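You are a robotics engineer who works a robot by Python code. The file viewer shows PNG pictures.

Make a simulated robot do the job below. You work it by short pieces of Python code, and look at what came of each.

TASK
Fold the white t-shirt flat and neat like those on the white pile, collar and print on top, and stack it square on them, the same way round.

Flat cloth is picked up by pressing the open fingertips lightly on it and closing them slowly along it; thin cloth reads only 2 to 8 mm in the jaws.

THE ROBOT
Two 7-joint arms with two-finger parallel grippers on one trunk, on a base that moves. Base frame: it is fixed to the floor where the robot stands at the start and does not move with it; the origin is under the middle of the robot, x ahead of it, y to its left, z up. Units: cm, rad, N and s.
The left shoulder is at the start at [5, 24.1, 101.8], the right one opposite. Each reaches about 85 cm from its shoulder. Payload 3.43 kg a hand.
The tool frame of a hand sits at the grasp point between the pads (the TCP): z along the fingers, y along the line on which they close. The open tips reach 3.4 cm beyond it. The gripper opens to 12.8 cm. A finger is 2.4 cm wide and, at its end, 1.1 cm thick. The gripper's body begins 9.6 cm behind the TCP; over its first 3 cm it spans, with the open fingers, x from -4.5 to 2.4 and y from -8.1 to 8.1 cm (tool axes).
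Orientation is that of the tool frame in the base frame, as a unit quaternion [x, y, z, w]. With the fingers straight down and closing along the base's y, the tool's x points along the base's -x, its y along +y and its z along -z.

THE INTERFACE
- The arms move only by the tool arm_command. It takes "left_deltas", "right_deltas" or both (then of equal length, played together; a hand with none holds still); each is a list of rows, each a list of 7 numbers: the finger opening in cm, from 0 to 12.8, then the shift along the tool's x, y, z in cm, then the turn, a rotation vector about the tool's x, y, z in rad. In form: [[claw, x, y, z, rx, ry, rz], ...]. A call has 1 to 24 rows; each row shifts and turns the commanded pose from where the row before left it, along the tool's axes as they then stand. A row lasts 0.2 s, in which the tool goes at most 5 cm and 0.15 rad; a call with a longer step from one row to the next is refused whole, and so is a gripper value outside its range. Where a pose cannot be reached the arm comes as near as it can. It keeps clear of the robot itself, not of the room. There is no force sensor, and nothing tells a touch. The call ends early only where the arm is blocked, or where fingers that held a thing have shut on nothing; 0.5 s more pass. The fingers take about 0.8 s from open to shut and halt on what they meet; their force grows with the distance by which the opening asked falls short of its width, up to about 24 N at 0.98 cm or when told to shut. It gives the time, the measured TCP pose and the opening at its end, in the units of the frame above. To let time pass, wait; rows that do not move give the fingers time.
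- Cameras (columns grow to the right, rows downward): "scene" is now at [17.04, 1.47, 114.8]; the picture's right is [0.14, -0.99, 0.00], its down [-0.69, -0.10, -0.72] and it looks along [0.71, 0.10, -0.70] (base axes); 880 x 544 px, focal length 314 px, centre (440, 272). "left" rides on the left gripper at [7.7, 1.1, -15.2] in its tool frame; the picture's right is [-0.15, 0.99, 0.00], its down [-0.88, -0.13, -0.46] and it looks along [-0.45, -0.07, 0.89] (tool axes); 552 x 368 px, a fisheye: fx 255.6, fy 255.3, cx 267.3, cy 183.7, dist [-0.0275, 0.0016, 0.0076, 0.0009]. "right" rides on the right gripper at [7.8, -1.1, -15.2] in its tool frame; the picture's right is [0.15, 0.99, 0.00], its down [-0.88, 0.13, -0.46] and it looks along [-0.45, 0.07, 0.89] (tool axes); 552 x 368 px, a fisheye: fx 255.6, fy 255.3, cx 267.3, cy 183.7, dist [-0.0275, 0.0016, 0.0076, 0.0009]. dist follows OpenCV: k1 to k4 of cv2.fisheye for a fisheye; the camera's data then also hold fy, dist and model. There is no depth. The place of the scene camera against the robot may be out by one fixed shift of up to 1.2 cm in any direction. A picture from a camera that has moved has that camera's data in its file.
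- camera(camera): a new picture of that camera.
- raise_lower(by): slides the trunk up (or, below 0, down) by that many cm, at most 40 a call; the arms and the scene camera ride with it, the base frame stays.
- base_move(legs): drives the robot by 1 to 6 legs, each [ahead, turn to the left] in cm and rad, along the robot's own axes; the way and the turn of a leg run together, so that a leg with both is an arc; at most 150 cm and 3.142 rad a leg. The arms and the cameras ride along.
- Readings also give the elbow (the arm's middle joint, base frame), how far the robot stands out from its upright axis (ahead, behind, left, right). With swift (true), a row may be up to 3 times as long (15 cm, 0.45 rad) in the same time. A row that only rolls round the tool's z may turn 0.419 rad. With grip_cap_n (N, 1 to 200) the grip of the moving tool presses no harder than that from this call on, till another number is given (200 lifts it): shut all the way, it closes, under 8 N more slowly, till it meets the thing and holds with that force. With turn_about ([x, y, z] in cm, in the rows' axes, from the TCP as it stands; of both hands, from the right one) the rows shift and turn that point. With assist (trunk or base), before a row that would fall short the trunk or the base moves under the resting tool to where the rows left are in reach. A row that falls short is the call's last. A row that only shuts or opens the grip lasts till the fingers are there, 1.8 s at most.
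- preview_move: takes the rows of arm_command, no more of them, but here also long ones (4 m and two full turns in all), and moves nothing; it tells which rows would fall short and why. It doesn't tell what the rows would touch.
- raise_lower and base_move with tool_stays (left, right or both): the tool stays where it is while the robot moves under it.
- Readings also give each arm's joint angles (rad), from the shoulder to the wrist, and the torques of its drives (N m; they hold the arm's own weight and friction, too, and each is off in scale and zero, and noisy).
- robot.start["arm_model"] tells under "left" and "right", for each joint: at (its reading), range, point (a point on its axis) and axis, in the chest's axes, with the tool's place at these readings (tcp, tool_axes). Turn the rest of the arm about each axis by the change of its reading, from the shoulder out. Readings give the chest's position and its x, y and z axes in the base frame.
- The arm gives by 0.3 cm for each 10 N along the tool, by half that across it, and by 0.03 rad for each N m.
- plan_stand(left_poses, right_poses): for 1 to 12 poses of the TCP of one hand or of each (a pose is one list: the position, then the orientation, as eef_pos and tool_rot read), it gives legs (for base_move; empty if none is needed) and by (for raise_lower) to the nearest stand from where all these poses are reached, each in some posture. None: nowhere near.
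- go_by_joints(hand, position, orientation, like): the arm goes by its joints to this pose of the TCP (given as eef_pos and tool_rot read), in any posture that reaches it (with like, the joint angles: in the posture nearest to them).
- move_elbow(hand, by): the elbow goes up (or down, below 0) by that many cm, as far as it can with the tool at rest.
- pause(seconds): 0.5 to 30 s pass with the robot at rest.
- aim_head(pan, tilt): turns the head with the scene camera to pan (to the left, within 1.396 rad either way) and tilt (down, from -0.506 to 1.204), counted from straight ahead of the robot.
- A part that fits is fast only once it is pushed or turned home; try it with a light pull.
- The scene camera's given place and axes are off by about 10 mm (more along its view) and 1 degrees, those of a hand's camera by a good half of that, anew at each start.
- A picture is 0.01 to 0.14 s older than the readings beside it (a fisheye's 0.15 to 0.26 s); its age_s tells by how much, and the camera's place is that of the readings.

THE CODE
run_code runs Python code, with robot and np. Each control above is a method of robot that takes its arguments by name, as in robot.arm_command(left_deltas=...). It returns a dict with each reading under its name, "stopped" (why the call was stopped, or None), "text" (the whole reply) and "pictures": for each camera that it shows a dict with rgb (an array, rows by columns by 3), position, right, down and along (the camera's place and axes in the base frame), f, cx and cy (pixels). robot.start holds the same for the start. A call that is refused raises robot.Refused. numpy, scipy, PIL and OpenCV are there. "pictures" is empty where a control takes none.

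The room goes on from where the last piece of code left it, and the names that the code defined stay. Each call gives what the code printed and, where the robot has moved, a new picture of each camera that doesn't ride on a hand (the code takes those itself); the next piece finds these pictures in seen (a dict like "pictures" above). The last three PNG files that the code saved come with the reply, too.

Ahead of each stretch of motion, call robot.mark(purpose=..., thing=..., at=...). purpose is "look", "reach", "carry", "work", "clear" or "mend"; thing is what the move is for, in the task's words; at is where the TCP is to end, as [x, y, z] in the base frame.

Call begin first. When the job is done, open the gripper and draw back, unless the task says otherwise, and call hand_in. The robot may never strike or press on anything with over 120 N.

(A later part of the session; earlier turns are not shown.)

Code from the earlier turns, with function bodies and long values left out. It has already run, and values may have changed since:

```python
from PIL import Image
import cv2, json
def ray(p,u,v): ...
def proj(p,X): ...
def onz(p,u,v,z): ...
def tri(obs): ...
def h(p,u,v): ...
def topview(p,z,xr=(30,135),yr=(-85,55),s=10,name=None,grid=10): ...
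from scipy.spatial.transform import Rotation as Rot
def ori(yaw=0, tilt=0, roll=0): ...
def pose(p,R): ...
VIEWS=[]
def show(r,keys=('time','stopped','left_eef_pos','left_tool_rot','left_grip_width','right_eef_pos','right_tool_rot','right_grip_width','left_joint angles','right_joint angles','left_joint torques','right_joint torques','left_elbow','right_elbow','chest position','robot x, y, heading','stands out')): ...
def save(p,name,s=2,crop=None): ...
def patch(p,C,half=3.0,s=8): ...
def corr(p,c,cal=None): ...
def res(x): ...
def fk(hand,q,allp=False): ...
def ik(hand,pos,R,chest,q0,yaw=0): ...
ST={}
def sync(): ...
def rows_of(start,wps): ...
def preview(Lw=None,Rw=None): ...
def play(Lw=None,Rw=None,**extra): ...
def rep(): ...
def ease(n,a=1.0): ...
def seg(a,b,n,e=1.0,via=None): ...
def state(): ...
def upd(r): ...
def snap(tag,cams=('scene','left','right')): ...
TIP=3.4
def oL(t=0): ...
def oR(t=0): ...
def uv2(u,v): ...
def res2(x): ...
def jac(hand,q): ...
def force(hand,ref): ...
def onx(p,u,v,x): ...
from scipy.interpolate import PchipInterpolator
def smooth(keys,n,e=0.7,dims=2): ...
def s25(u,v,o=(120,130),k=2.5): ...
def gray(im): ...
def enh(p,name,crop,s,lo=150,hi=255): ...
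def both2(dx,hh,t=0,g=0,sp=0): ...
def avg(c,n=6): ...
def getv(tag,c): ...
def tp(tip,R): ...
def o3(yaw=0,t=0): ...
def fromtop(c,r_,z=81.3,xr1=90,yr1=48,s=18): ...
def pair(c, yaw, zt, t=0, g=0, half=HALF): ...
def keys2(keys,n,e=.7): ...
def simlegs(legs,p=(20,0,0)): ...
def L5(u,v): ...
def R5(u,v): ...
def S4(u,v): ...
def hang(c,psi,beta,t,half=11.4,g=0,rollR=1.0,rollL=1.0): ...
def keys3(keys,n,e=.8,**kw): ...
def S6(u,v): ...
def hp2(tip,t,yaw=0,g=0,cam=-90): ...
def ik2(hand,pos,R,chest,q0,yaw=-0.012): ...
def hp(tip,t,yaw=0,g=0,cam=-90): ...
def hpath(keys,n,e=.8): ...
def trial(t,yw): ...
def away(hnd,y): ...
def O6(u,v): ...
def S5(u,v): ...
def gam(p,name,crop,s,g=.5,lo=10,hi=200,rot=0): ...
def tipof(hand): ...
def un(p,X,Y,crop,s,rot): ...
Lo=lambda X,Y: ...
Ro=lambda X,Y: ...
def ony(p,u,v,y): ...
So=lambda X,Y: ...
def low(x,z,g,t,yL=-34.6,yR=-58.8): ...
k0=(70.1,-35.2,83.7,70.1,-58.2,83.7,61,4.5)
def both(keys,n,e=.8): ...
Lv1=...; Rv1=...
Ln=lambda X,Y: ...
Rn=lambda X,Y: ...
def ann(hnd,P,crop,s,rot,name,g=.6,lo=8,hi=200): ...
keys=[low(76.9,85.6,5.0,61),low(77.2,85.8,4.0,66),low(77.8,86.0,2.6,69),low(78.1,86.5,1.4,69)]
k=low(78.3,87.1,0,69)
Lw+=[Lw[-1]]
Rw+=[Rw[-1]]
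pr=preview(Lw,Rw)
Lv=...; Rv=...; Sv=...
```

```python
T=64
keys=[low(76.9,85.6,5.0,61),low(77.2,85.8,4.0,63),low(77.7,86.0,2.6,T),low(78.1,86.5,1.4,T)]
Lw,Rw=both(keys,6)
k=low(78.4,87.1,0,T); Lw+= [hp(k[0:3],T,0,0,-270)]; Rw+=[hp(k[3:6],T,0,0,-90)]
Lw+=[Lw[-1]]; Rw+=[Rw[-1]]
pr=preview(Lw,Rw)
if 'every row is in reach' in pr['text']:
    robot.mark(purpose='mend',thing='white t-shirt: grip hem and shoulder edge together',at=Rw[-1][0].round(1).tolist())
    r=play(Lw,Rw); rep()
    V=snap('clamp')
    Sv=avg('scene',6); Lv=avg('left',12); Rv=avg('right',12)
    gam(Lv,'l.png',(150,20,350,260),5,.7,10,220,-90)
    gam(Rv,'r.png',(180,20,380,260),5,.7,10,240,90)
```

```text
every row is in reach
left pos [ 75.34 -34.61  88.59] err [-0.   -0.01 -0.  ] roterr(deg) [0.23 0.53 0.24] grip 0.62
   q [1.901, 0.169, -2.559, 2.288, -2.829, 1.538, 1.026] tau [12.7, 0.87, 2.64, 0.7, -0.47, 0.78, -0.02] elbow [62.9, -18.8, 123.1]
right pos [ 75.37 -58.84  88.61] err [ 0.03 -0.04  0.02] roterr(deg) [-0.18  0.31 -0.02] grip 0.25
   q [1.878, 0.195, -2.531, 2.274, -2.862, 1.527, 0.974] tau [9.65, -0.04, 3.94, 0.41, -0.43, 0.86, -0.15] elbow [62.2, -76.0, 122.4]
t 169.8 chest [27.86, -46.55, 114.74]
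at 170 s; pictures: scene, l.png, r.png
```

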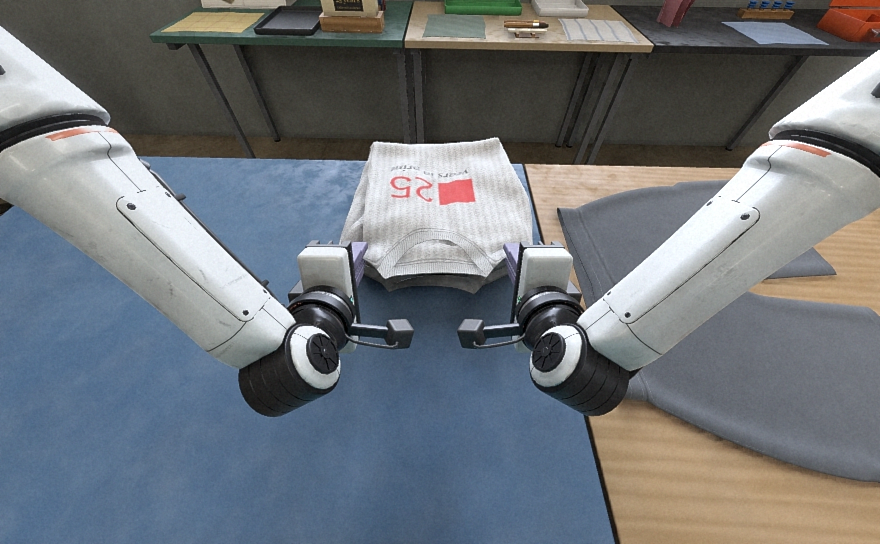

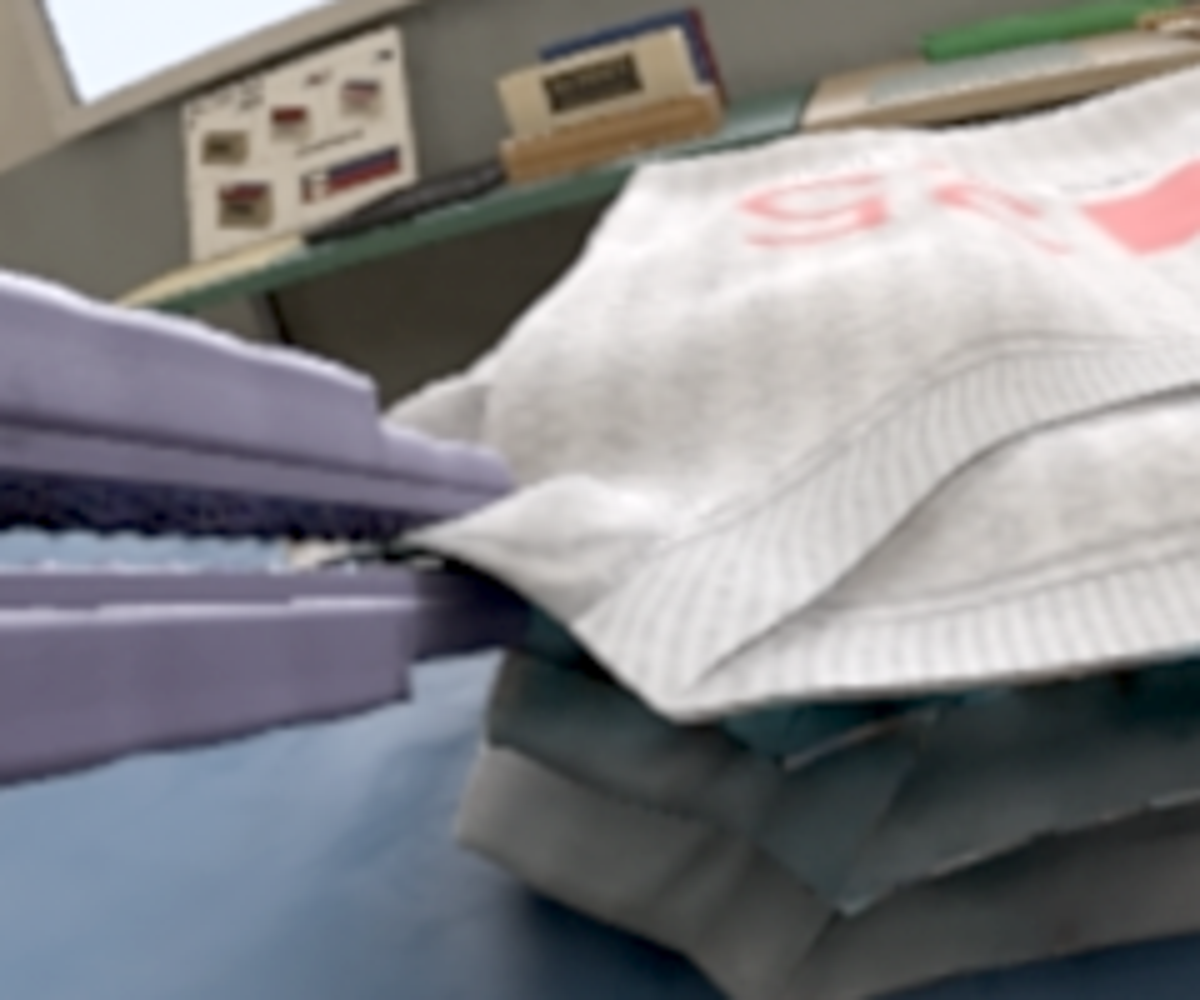

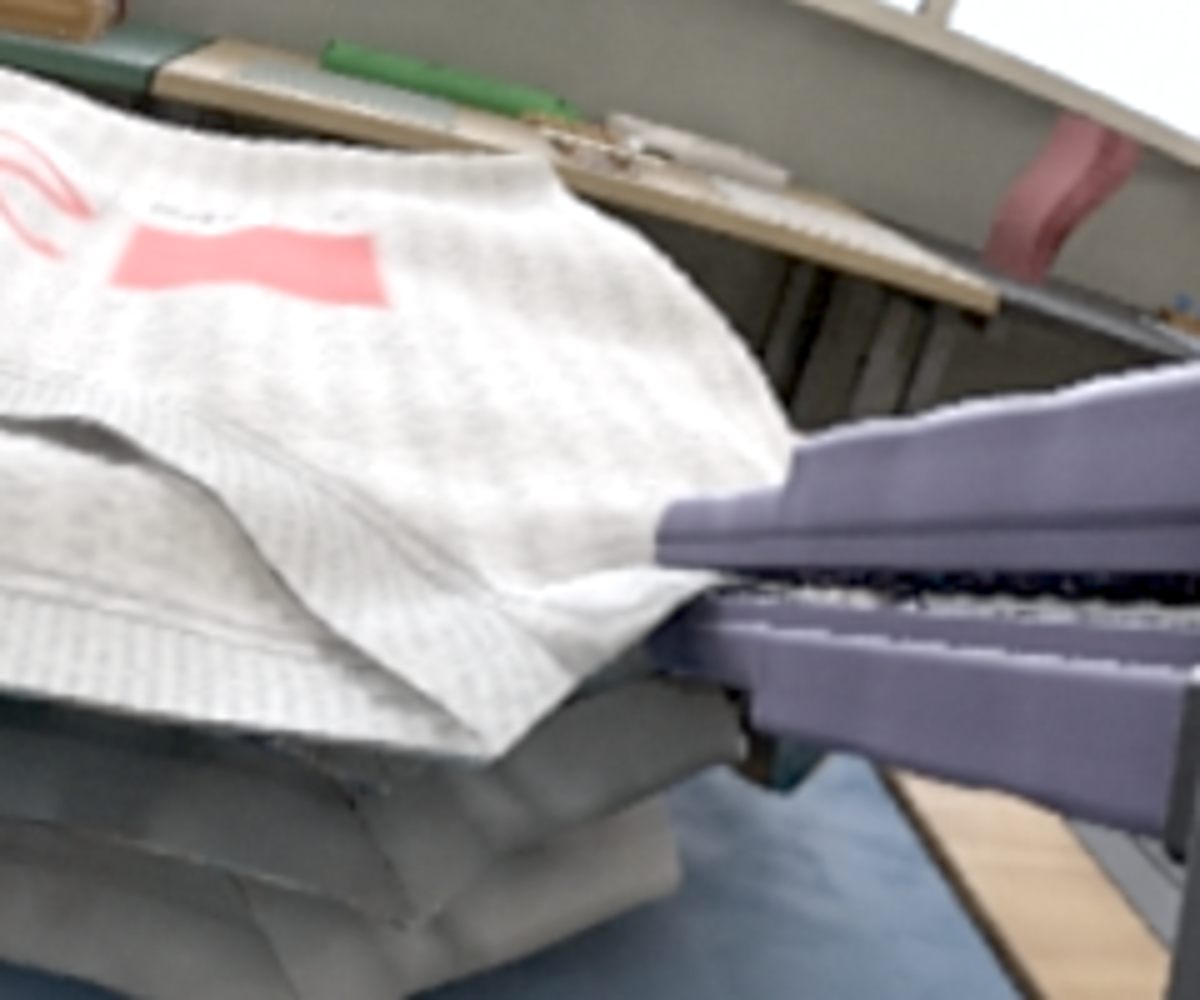

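```python
def mid(x,z,t,g=0,yL=-34.6,yR=-58.8): return (x,yL,z,x,yR,z,t,g)
keys=[mid(78.4,87.1,64),mid(78.7,90,62),mid(79.3,92.5,61)]
Lw,Rw=both(keys,4)
pr=preview(Lw,Rw)
if 'every row is in reach' in pr['text']:
    robot.mark(purpose='mend',thing='white t-shirt: lift its collar end',at=Rw[-1][0].round(1).tolist())
    r=play(Lw,Rw); rep()
    V=snap('clamp_lift')
    Lv2,Rv2,Sv2=Lv,Rv,Sv
    Sv=avg('scene',6); Lv=avg('left',12); Rv=avg('right',12)
    gam(Lv,'l.png',(200,0,400,260),5,.6,10,220,-90)
    gam(Rv,'r.png',(130,0,330,260),5,.6,10,240,90)
```

```text
every row is in reach
left pos [ 76.32 -34.65  94.17] err [-0.01 -0.05  0.02] roterr(deg) [0.21 0.25 0.12] grip 0.62
   q [2.075, 0.307, -2.431, 2.354, -2.676, 1.407, 0.846] tau [12.65, 0.78, 3.1, -0.16, -0.64, 0.87, 0.03] elbow [60.3, -14.7, 127.7]
right pos [ 76.4  -58.77  94.16] err [0.07 0.03 0.01] roterr(deg) [-0.01 -0.11  0.18] grip 0.25
   q [2.07, 0.298, -2.426, 2.337, -2.697, 1.384, 0.834] tau [9.92, 0.21, 4.6, -0.68, -0.39, 0.73, -0.19] elbow [59.5, -79.0, 127.6]
t 171.1 chest [27.88, -46.56, 114.55]
at 172 s; pictures: scene, l.png, r.png
```

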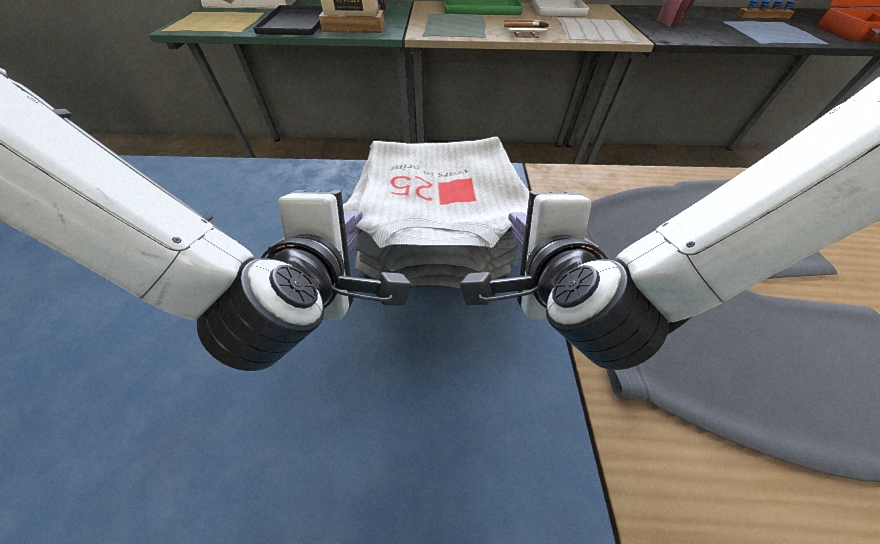

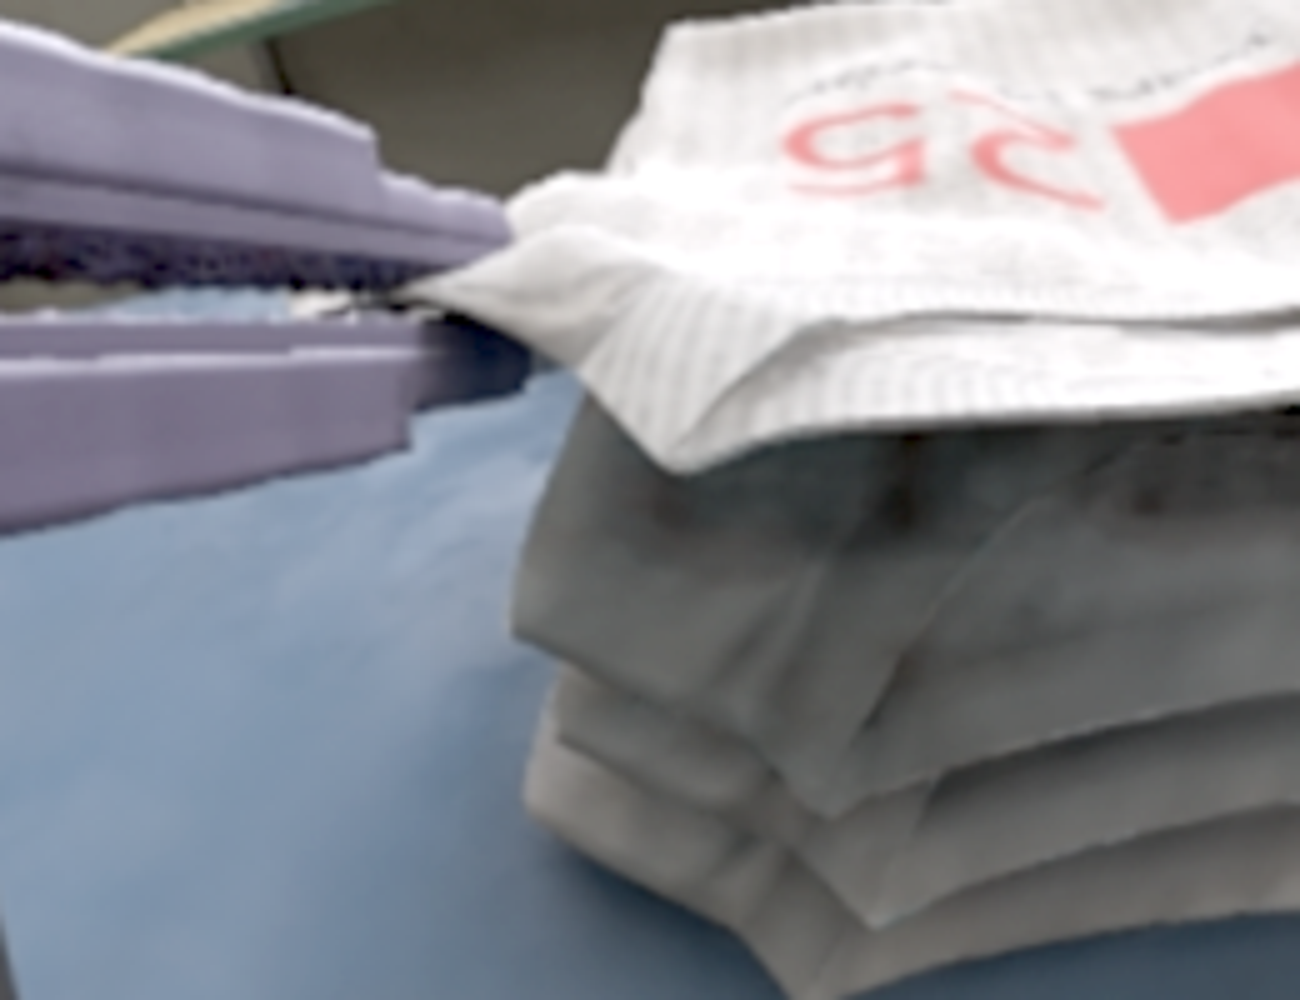

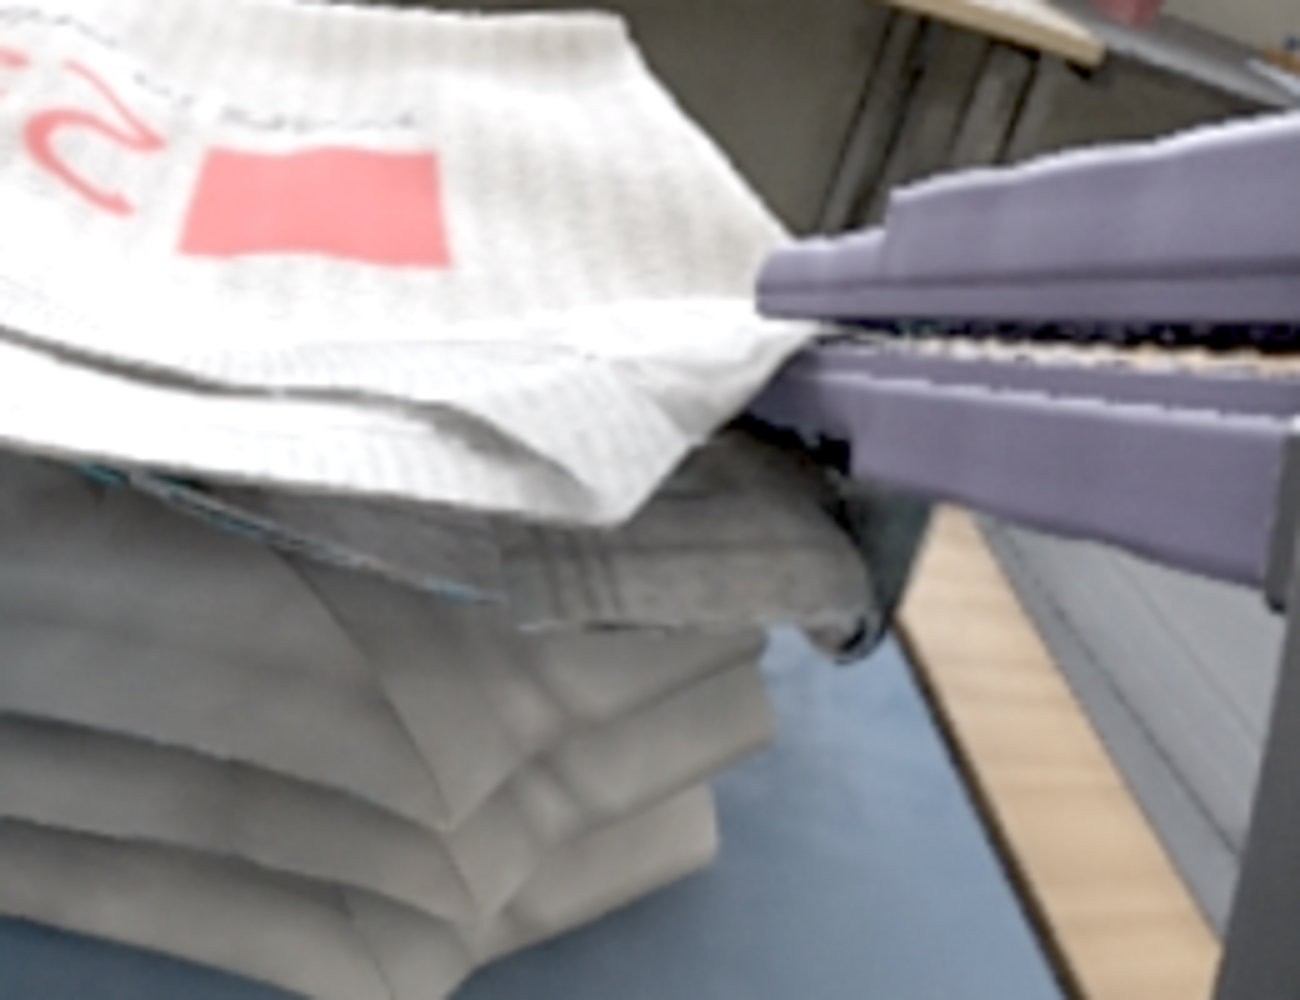

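```python
Rn=lambda X,Y:un(Rv,X,Y,(130,0,330,260),5,90)
for z in(84.5,85,85.5,86):
    print(z,[onz(*Rn(*q),z).round(1)[:2].tolist() for q in [(520,630),(660,628),(800,622),(850,655),(890,620),(450,828),(765,640)]])
print('corner', tri([Rn(845,658),un(Rv2,785,792,(180,20,380,260),5,90)]))
print('top pile tip',tri([Rn(450,828),un(Rv2,412,930,(180,20,380,260),5,90)]))
gam(Sv,'s.png',(335,195,545,300),6,.6,10,220)
gam(Rv,'r.png',(180,70,275,215),9,.7,15,150,90)
```

```text
84.5 [[81.1, -55.7], [81.6, -58.7], [82.1, -61.9], [81.1, -62.8], [82.4, -64.2], [76.1, -54.0], [81.4, -60.9]]
85 [[80.6, -55.6], [81.0, -58.4], [81.5, -61.6], [80.5, -62.4], [81.8, -63.8], [75.7, -53.9], [80.9, -60.6]]
85.5 [[80.0, -55.4], [80.4, -58.2], [80.9, -61.2], [80.0, -62.0], [81.2, -63.3], [75.3, -53.8], [80.3, -60.3]]
86 [[79.5, -55.3], [79.8, -58.0], [80.3, -60.9], [79.4, -61.7], [80.6, -62.9], [74.8, -53.7], [79.7, -60.0]]
corner (array([ 92.32, -69.76,  74.38]), [0.01, 0.01])
top pile tip (array([ 82.78, -55.93,  76.06]), [0.47, 0.47])
at 172 s; pictures: s.png, r.png
```

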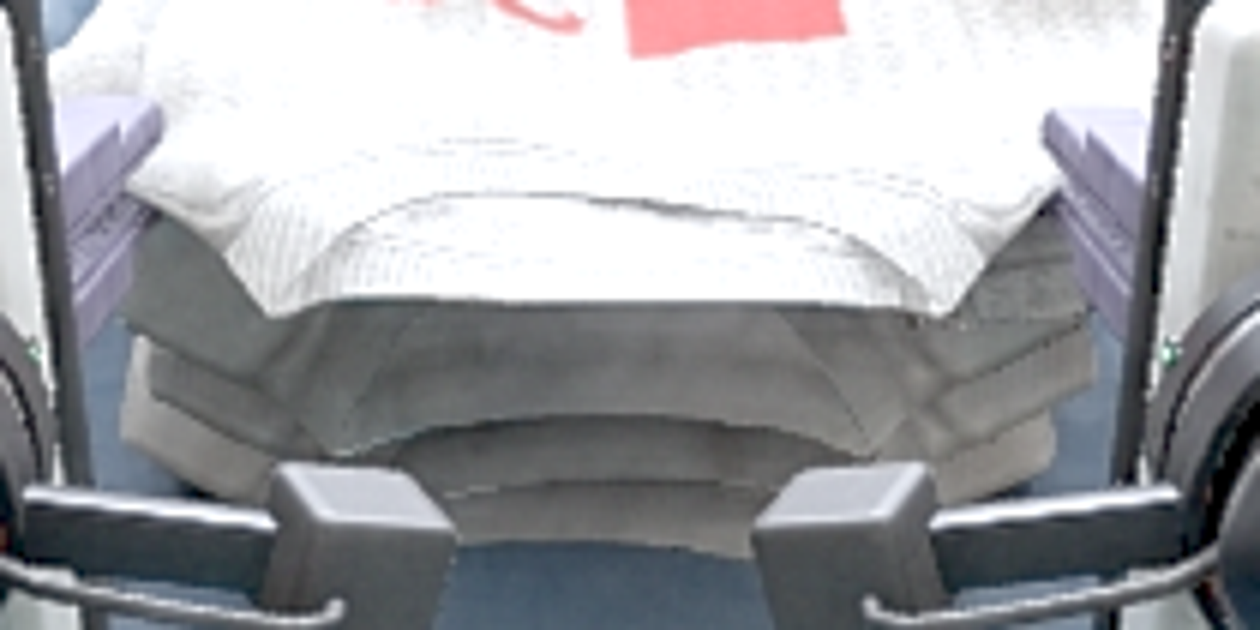

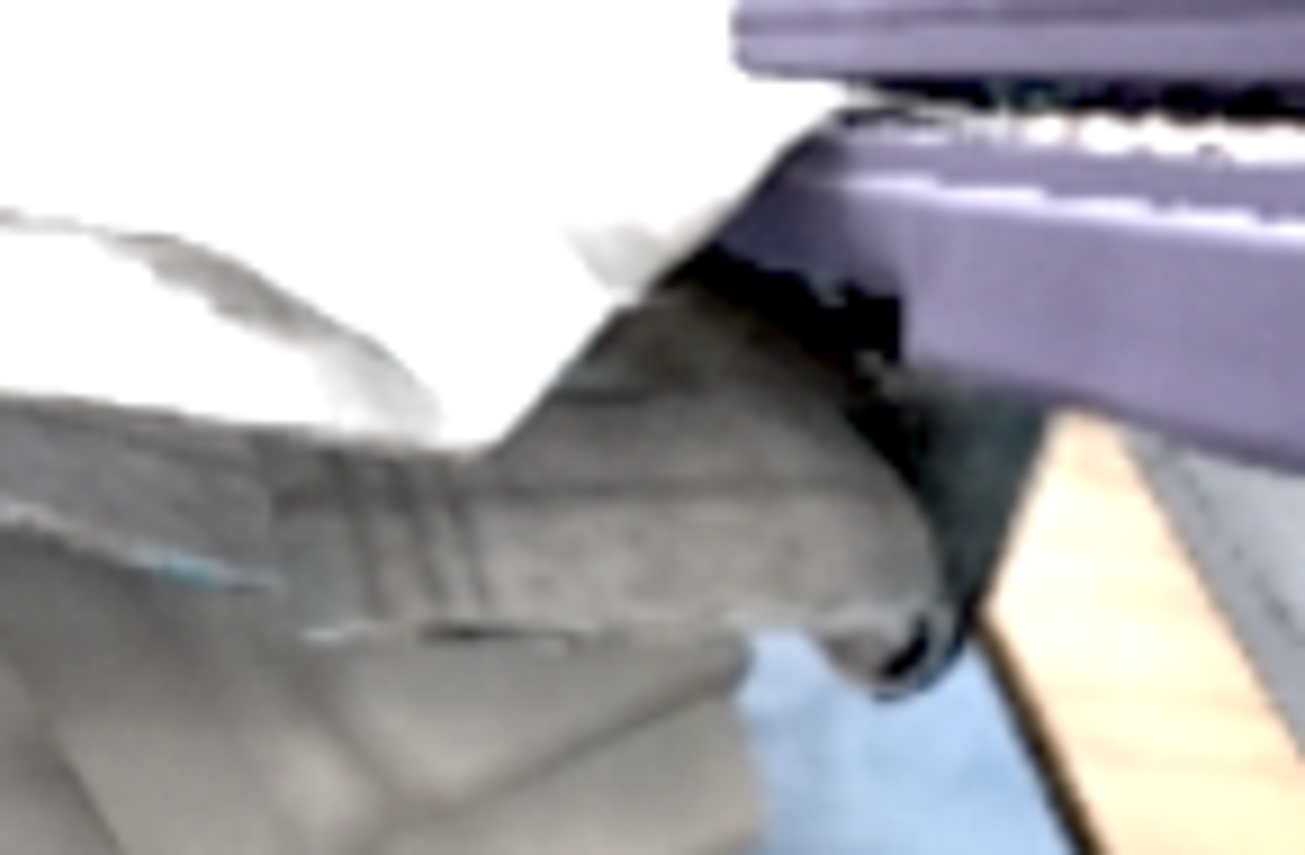

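```python
Sn=lambda X,Y:un(Sv,X,Y,(335,195,545,300),6,0); Ln=lambda X,Y:un(Lv,X,Y,(200,0,400,260),5,-90)
for n,a in [('top L tip',[Sn(335,456),Ln(830,818)]),('top R tip',[Sn(873,455),Rn(450,828)]),('top L corner',[Sn(125,322),Ln(513,632)]),('top R corner',[Sn(1088,322),Rn(765,650)]),
            ('mid L corner',[Sn(153,397),Ln(558,740)]),('mid R corner',[Sn(1095,380),Rn(775,738)]),('bot L corner',[Sn(122,437),Ln(526,800)]),('bot R corner',[Sn(1055,455),Rn(716,855)]),('hem end',[Sn(922,323),Rn(520,630)])]:
    X,e=tri(a); print(n,X.round(1),e,' on z85:',onz(*a[0],85).round(1)[:2])
P1=corr(getv('preclamp2','scene'),'scene')
a=topview(P1,86.3,xr=(66,116),yr=(-70,-24),s=14,grid=5)
P0=corr(getv('arrive','scene'),'scene')
b=topview(P0,85.5,xr=(66,116),yr=(-70,-24),s=14,grid=5)
Image.fromarray(np.hstack([a,b])).save('s.png')
ims=[getv(t,'scene')['rgb'] for t in('lay2','lift3b','turn3','arrive2')]
Image.fromarray(np.vstack([np.hstack(ims[:2]),np.hstack(ims[2:])])).save('l.png')
```

```text
top L tip [ 77.9 -38.9  81.9] [0.08, 0.08]  on z85: [ 75.6 -39.4]
top R tip [ 75.3 -53.9  85.4] [0.05, 0.05]  on z85: [ 75.6 -54. ]
top L corner [ 80.3 -33.   85. ] [0.01, 0.01]  on z85: [ 80.4 -33. ]
top R corner [ 80.6 -60.6  84.9] [0.03, 0.03]  on z85: [ 80.5 -60.6]
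mid L corner [ 79.4 -33.6  82.9] [0.03, 0.03]  on z85: [ 77.6 -34.2]
mid R corner [ 79.7 -61.   83.4] [0.01, 0.01]  on z85: [ 78.3 -60.5]
bot L corner [ 79.6 -32.2  80.8] [0.05, 0.05]  on z85: [ 76.2 -33.6]
bot R corner [ 78.8 -60.2  80.7] [0.12, 0.12]  on z85: [ 75.7 -59. ]
hem end [ 80.3 -55.6  85.2] [0.13, 0.13]  on z85: [ 80.4 -55.8]
at 172 s; pictures: s.png, l.png
```

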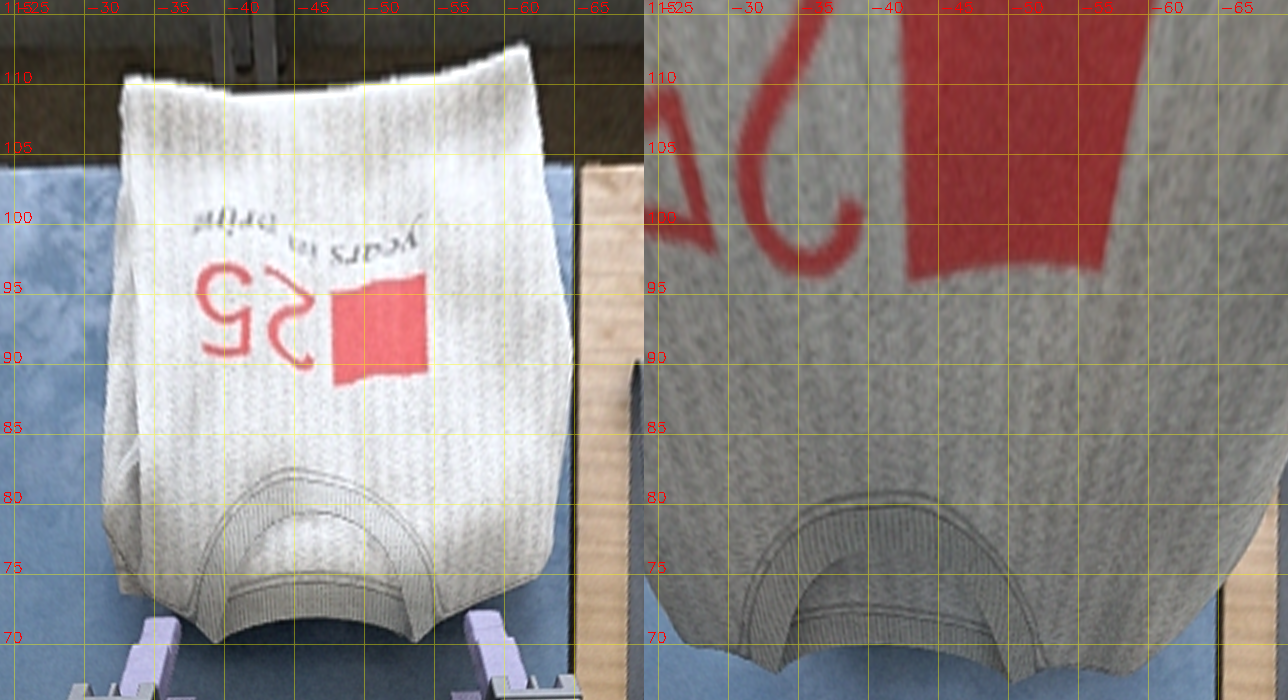

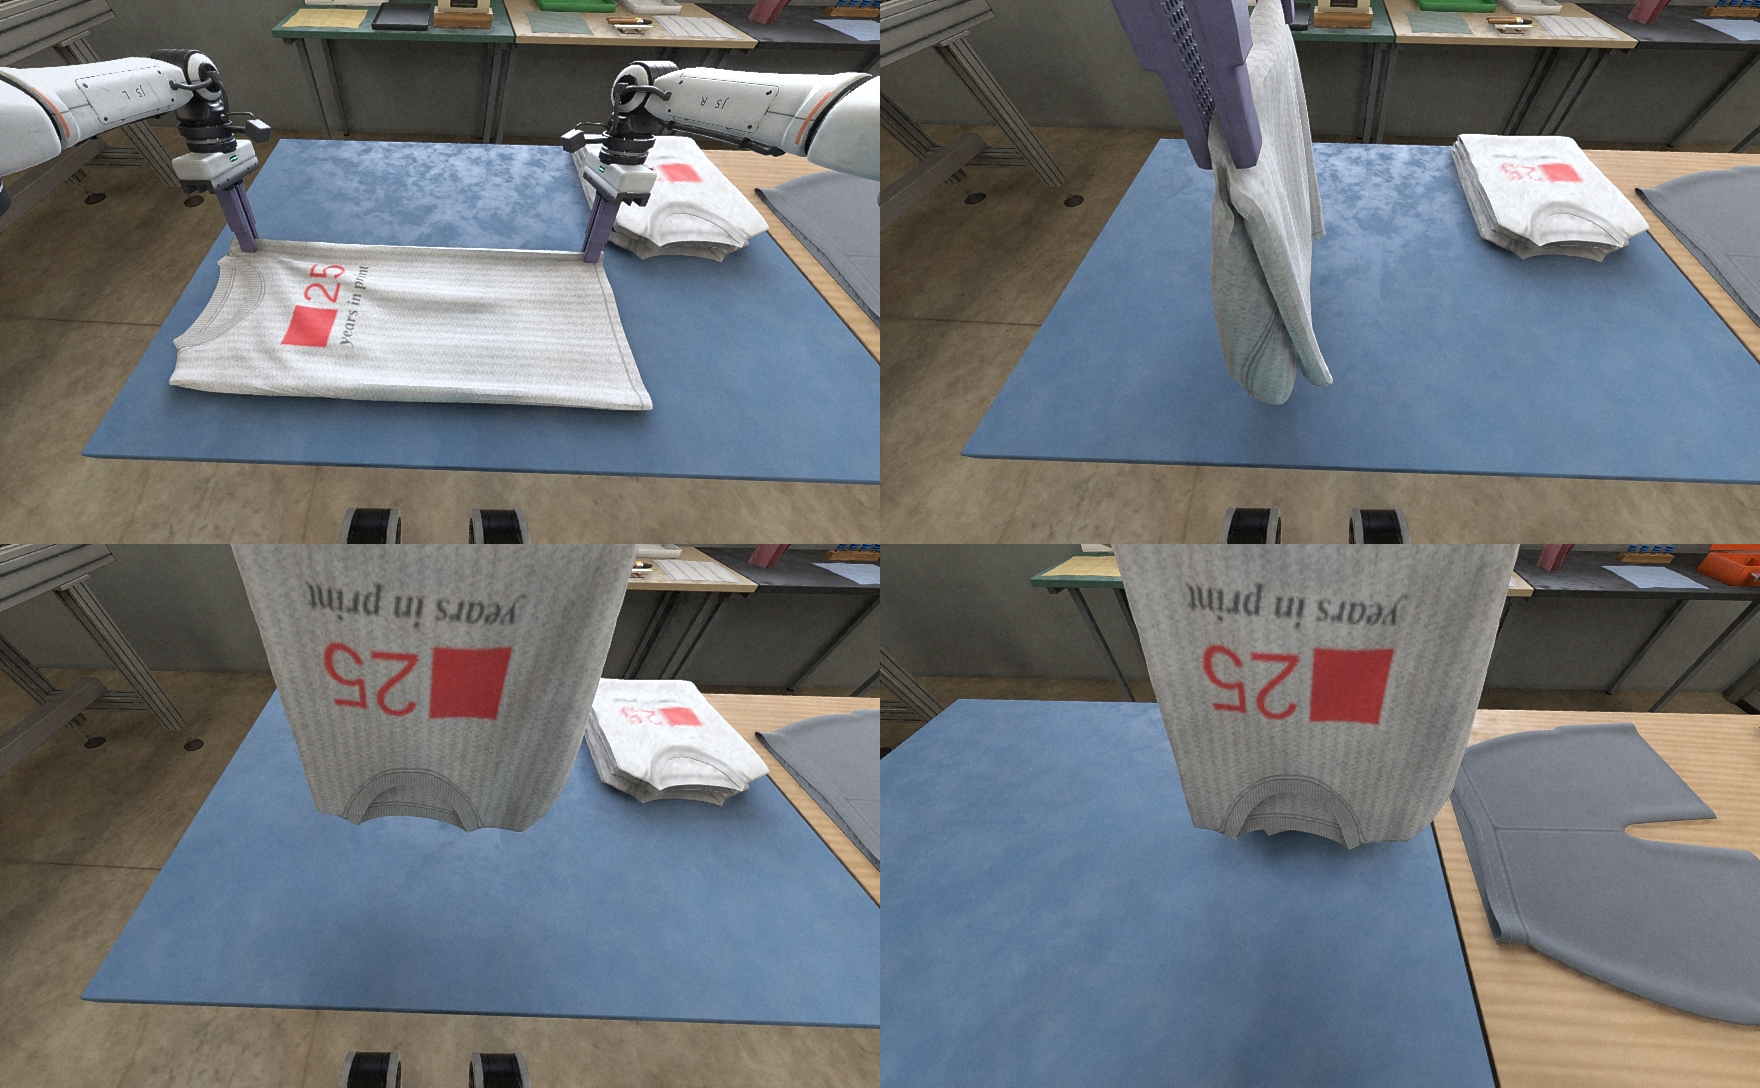

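```python
R9=lambda X,Y:un(Rv,X,Y,(180,70,275,215),9,90)
for q in [(930,540),(850,420),(750,320),(700,280),(560,400),(690,395),(970,620),(1050,410)]:
    print(q,[onz(*R9(*q),z).round(1).tolist() for z in(85.5,86.5,88,90)])
Rv=avg('right',30)
gam(Rv,'r.png',(205,100,280,200),12,.8,12,110,90)
gam(Rv,'l.png',(205,100,280,200),12,.8,12,60,90)
```

```text
(930, 540) [[82.7, -63.3, 85.5], [81.4, -62.5, 86.5], [79.4, -61.3, 88.0], [76.8, -59.7, 90.0]]
(850, 420) [[85.0, -63.0, 85.5], [83.6, -62.2, 86.5], [81.4, -61.0, 88.0], [78.5, -59.5, 90.0]]
(750, 320) [[87.1, -62.1, 85.5], [85.6, -61.4, 86.5], [83.2, -60.3, 88.0], [80.0, -58.9, 90.0]]
(700, 280) [[88.0, -61.6, 85.5], [86.3, -60.9, 86.5], [83.9, -59.9, 88.0], [80.6, -58.5, 90.0]]
(560, 400) [[84.8, -59.0, 85.5], [83.3, -58.5, 86.5], [81.2, -57.7, 88.0], [78.3, -56.7, 90.0]]
(690, 395) [[85.2, -60.8, 85.5], [83.7, -60.2, 86.5], [81.5, -59.2, 88.0], [78.6, -57.9, 90.0]]
(970, 620) [[81.2, -63.3, 85.5], [80.0, -62.5, 86.5], [78.2, -61.3, 88.0], [75.8, -59.7, 90.0]]
(1050, 410) [[85.8, -66.2, 85.5], [84.3, -65.2, 86.5], [82.0, -63.7, 88.0], [79.0, -61.7, 90.0]]
at 172 s; pictures: r.png, l.png
```

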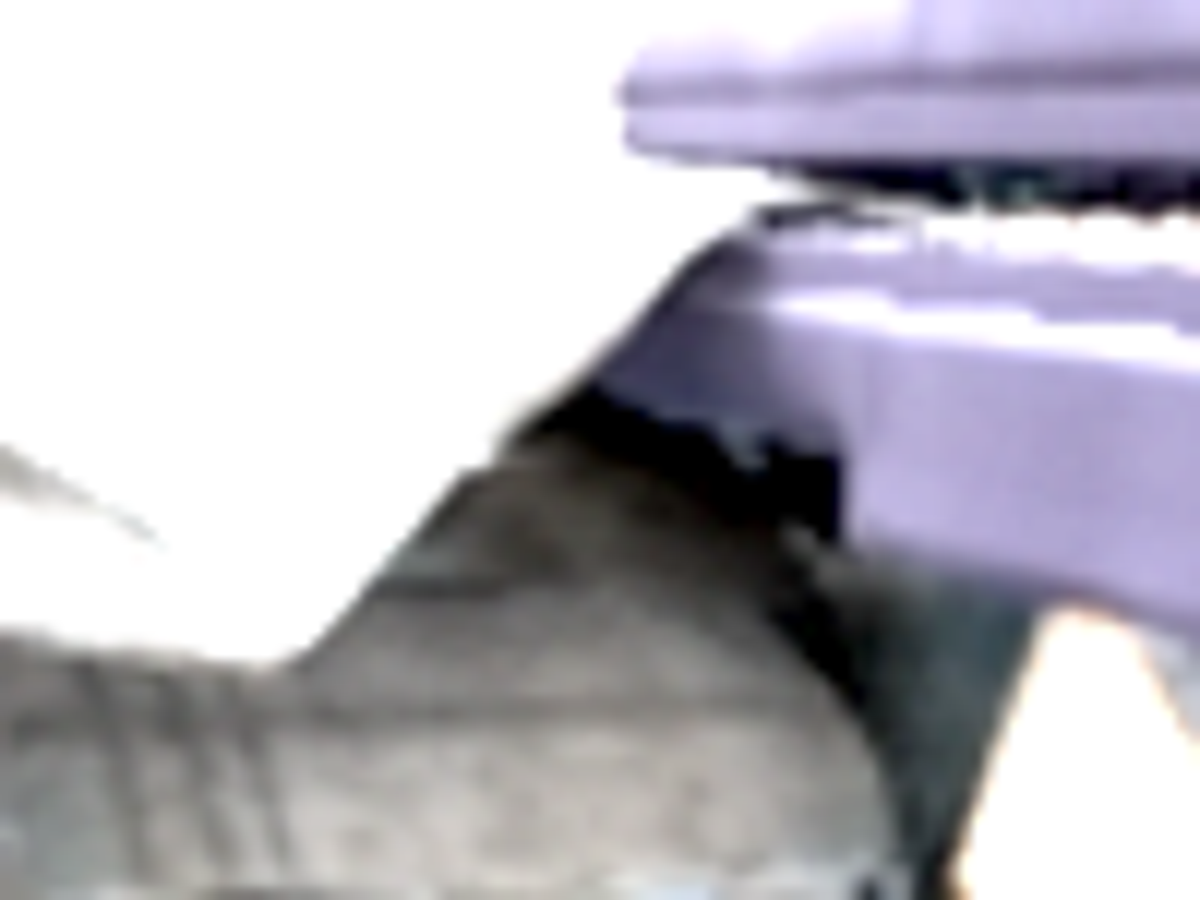

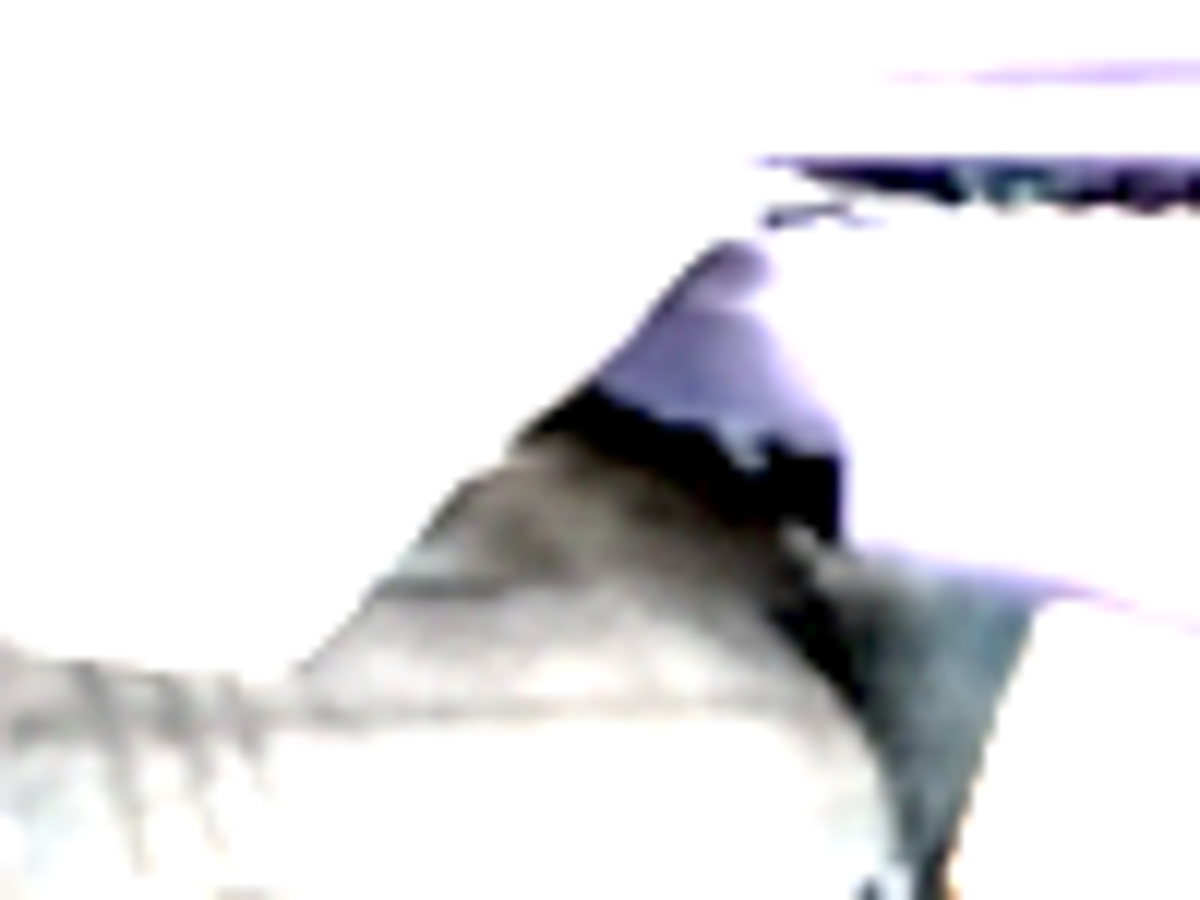

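```python
P3=corr(getv('hover3','scene'),'scene')
a=topview(P3,81,xr=(40,85),yr=(-45,45),s=14,grid=5,name='s.png')
for v in VIEWS:
    if v['tag'] in('hover3','press3','pinch3','lay3c'):
        for hnd in('left','right'):
            R=Rot.from_quat(v['st'][hnd+'_tool_rot']); print(v['tag'],hnd,(np.array(v['st'][hnd+'_eef_pos'])+R.apply([0,0,3.4])).round(1),v['st'][hnd+'_grip_width'])
P0=corr(getv('fwd_head','scene'),'scene')
a=topview(P0,80.5,xr=(35,120),yr=(-50,45),s=11,grid=5,name='l.png')
ims=[getv(t,c)['rgb'] for t in('level2','lay3b','lay3c') for c in('left','right')]
Image.fromarray(np.vstack([np.hstack(ims[0::2]),np.hstack(ims[1::2])])).save('r.png')
```

```text
hover3 left [73.1  3.8 87.1] 7.08
hover3 right [51.4  4.5 87. ] 6.92
press3 left [73.7  4.  80.5] 6.97
press3 right [51.2  4.4 80.5] 6.92
pinch3 left [73.7  3.9 80.6] 0.81
pinch3 right [51.2  4.4 80.5] 0.67
lay3c left [102.5 -36.2  90.3] 0.76
lay3c right [103.6 -58.9  90.4] 0.64
at 172 s; pictures: s.png, l.png, r.png
```

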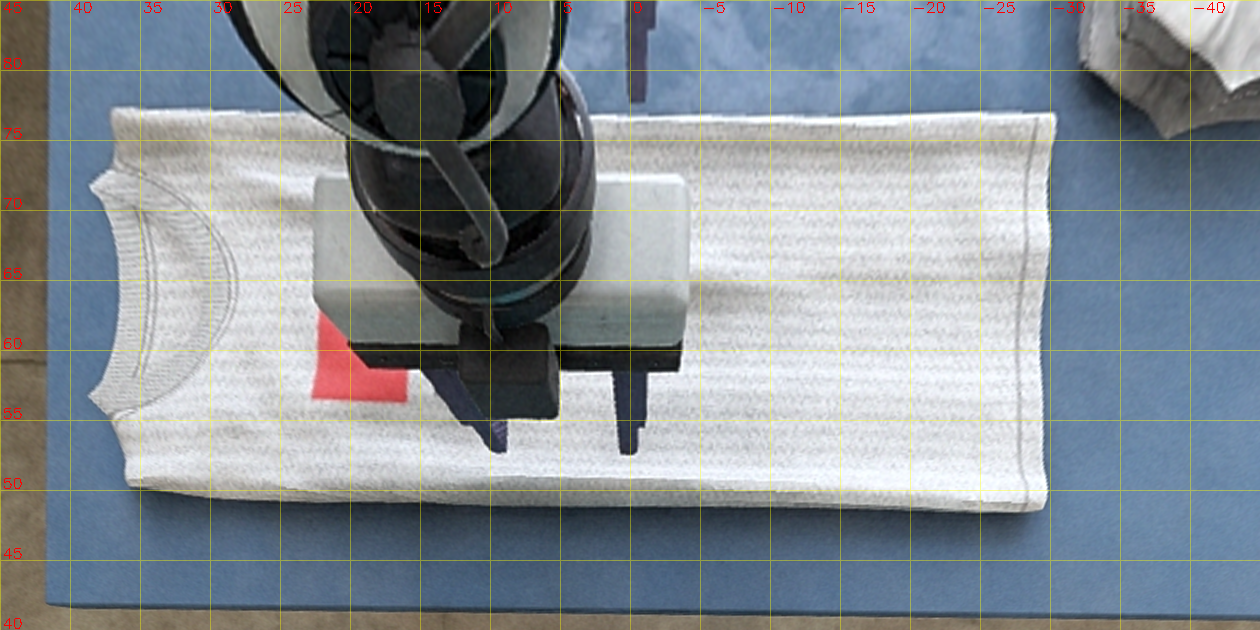

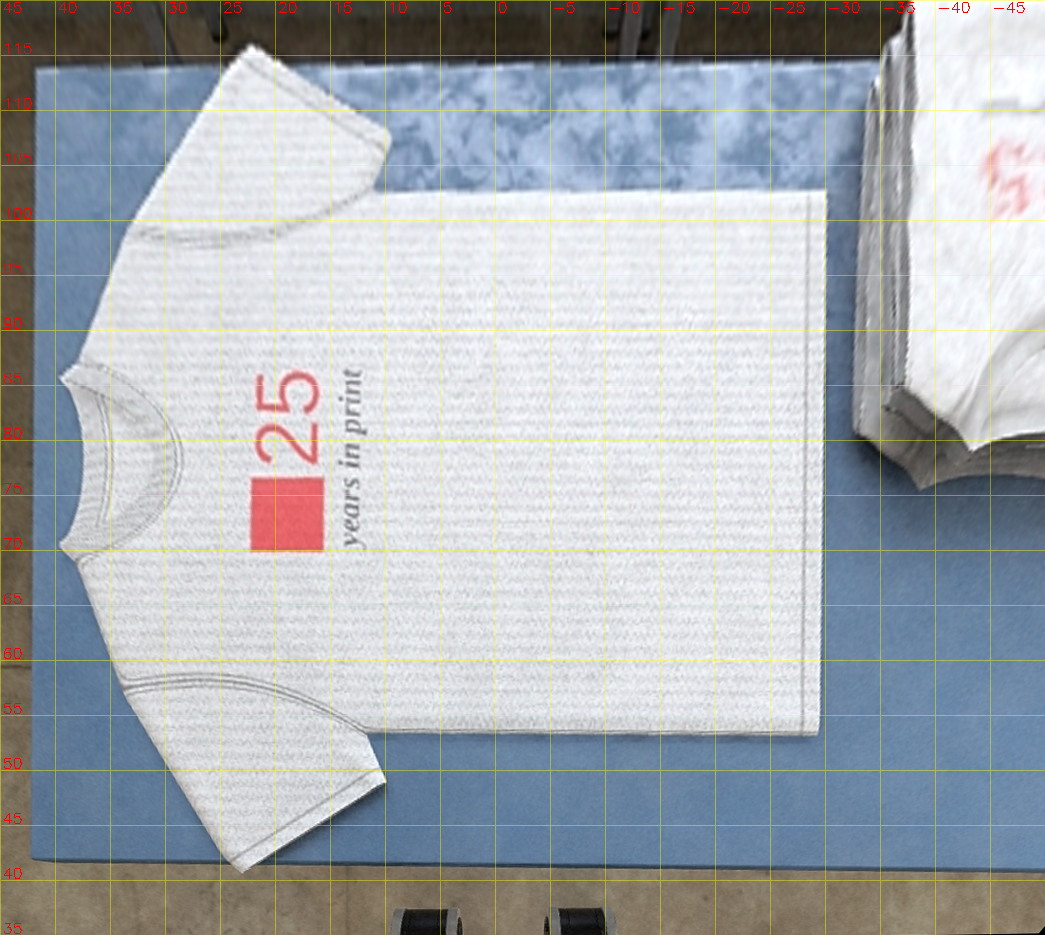

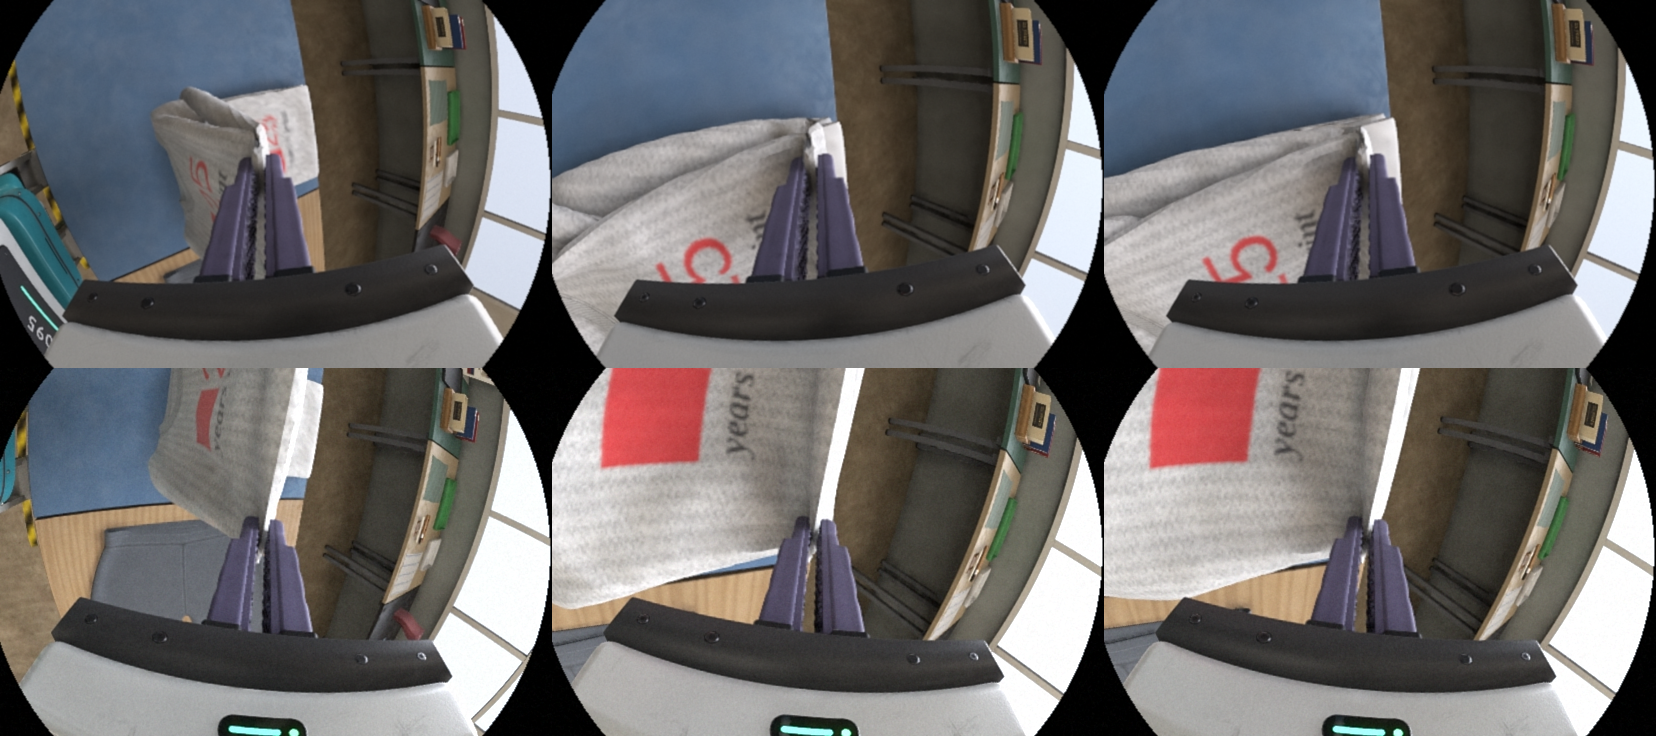

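```python
def two(kl,kr,n,e=.8):
    # keys (x,y,z,t,g) for each hand, same count; common progress
    kl=np.array(kl,float);kr=np.array(kr,float); K=np.hstack([kl,kr]); w=np.array([.7,.7,.7,.2,.4]*2)
    d=np.r_[0,np.cumsum(np.linalg.norm(np.diff(K*w,axis=0),axis=1))]
    P_=PchipInterpolator(d/d[-1],K)(np.minimum(ease(n,e),1))
    return [hp(k[0:3],k[3],0,k[4],-270) for k in P_],[hp(k[5:8],k[8],0,k[9],-90) for k in P_]
Lw,Rw=two([(79.3,-34.6,92.5,61,0),(79.8,-34.6,90.5,59,0),(80,-34.6,88.8,58,0)],[(79.3,-58.8,92.5,61,0),(84,-58.2,90.5,55,0),(85.6,-58,87.5,52,0)],6)
pr=preview(Lw,Rw)
if 'every row is in reach' in pr['text']:
    robot.mark(purpose='mend',thing='white t-shirt: draw the hem out at its right corner',at=Rw[-1][0].round(1).tolist())
    r=play(Lw,Rw); rep()
    V=snap('rake0'); REF=dict(ST)
    Sv=avg('scene',6); Rv=avg('right',12)
    gam(Rv,'r.png',(150,20,350,260),5,.6,10,240,90)
    gam(Sv,'s.png',(325,130,555,310),6,.9,10,240)
```

```text
every row is in reach
left pos [ 77.13 -34.58  90.59] err [ 0.01  0.02 -0.01] roterr(deg) [0.17 0.27 0.19] grip 0.62
   q [1.951, 0.342, -2.421, 2.272, -2.723, 1.372, 0.789] tau [13.03, 1.09, 3.72, -0.32, -0.52, 0.51, -0.09] elbow [61.4, -13.7, 124.3]
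right pos [ 82.9  -57.97  89.88] err [-0.02  0.03  0.29] roterr(deg) [-0.32 -0.44  0.11] grip 0.25
   q [1.873, 0.401, -2.276, 2.023, -2.597, 1.15, 0.496] tau [9.01, 0.29, 3.61, -0.6, 0.29, 0.06, -0.2] elbow [60.6, -81.8, 122.1]
t 173.4 chest [27.79, -46.53, 114.72]
at 174 s; pictures: scene, r.png, s.png
```

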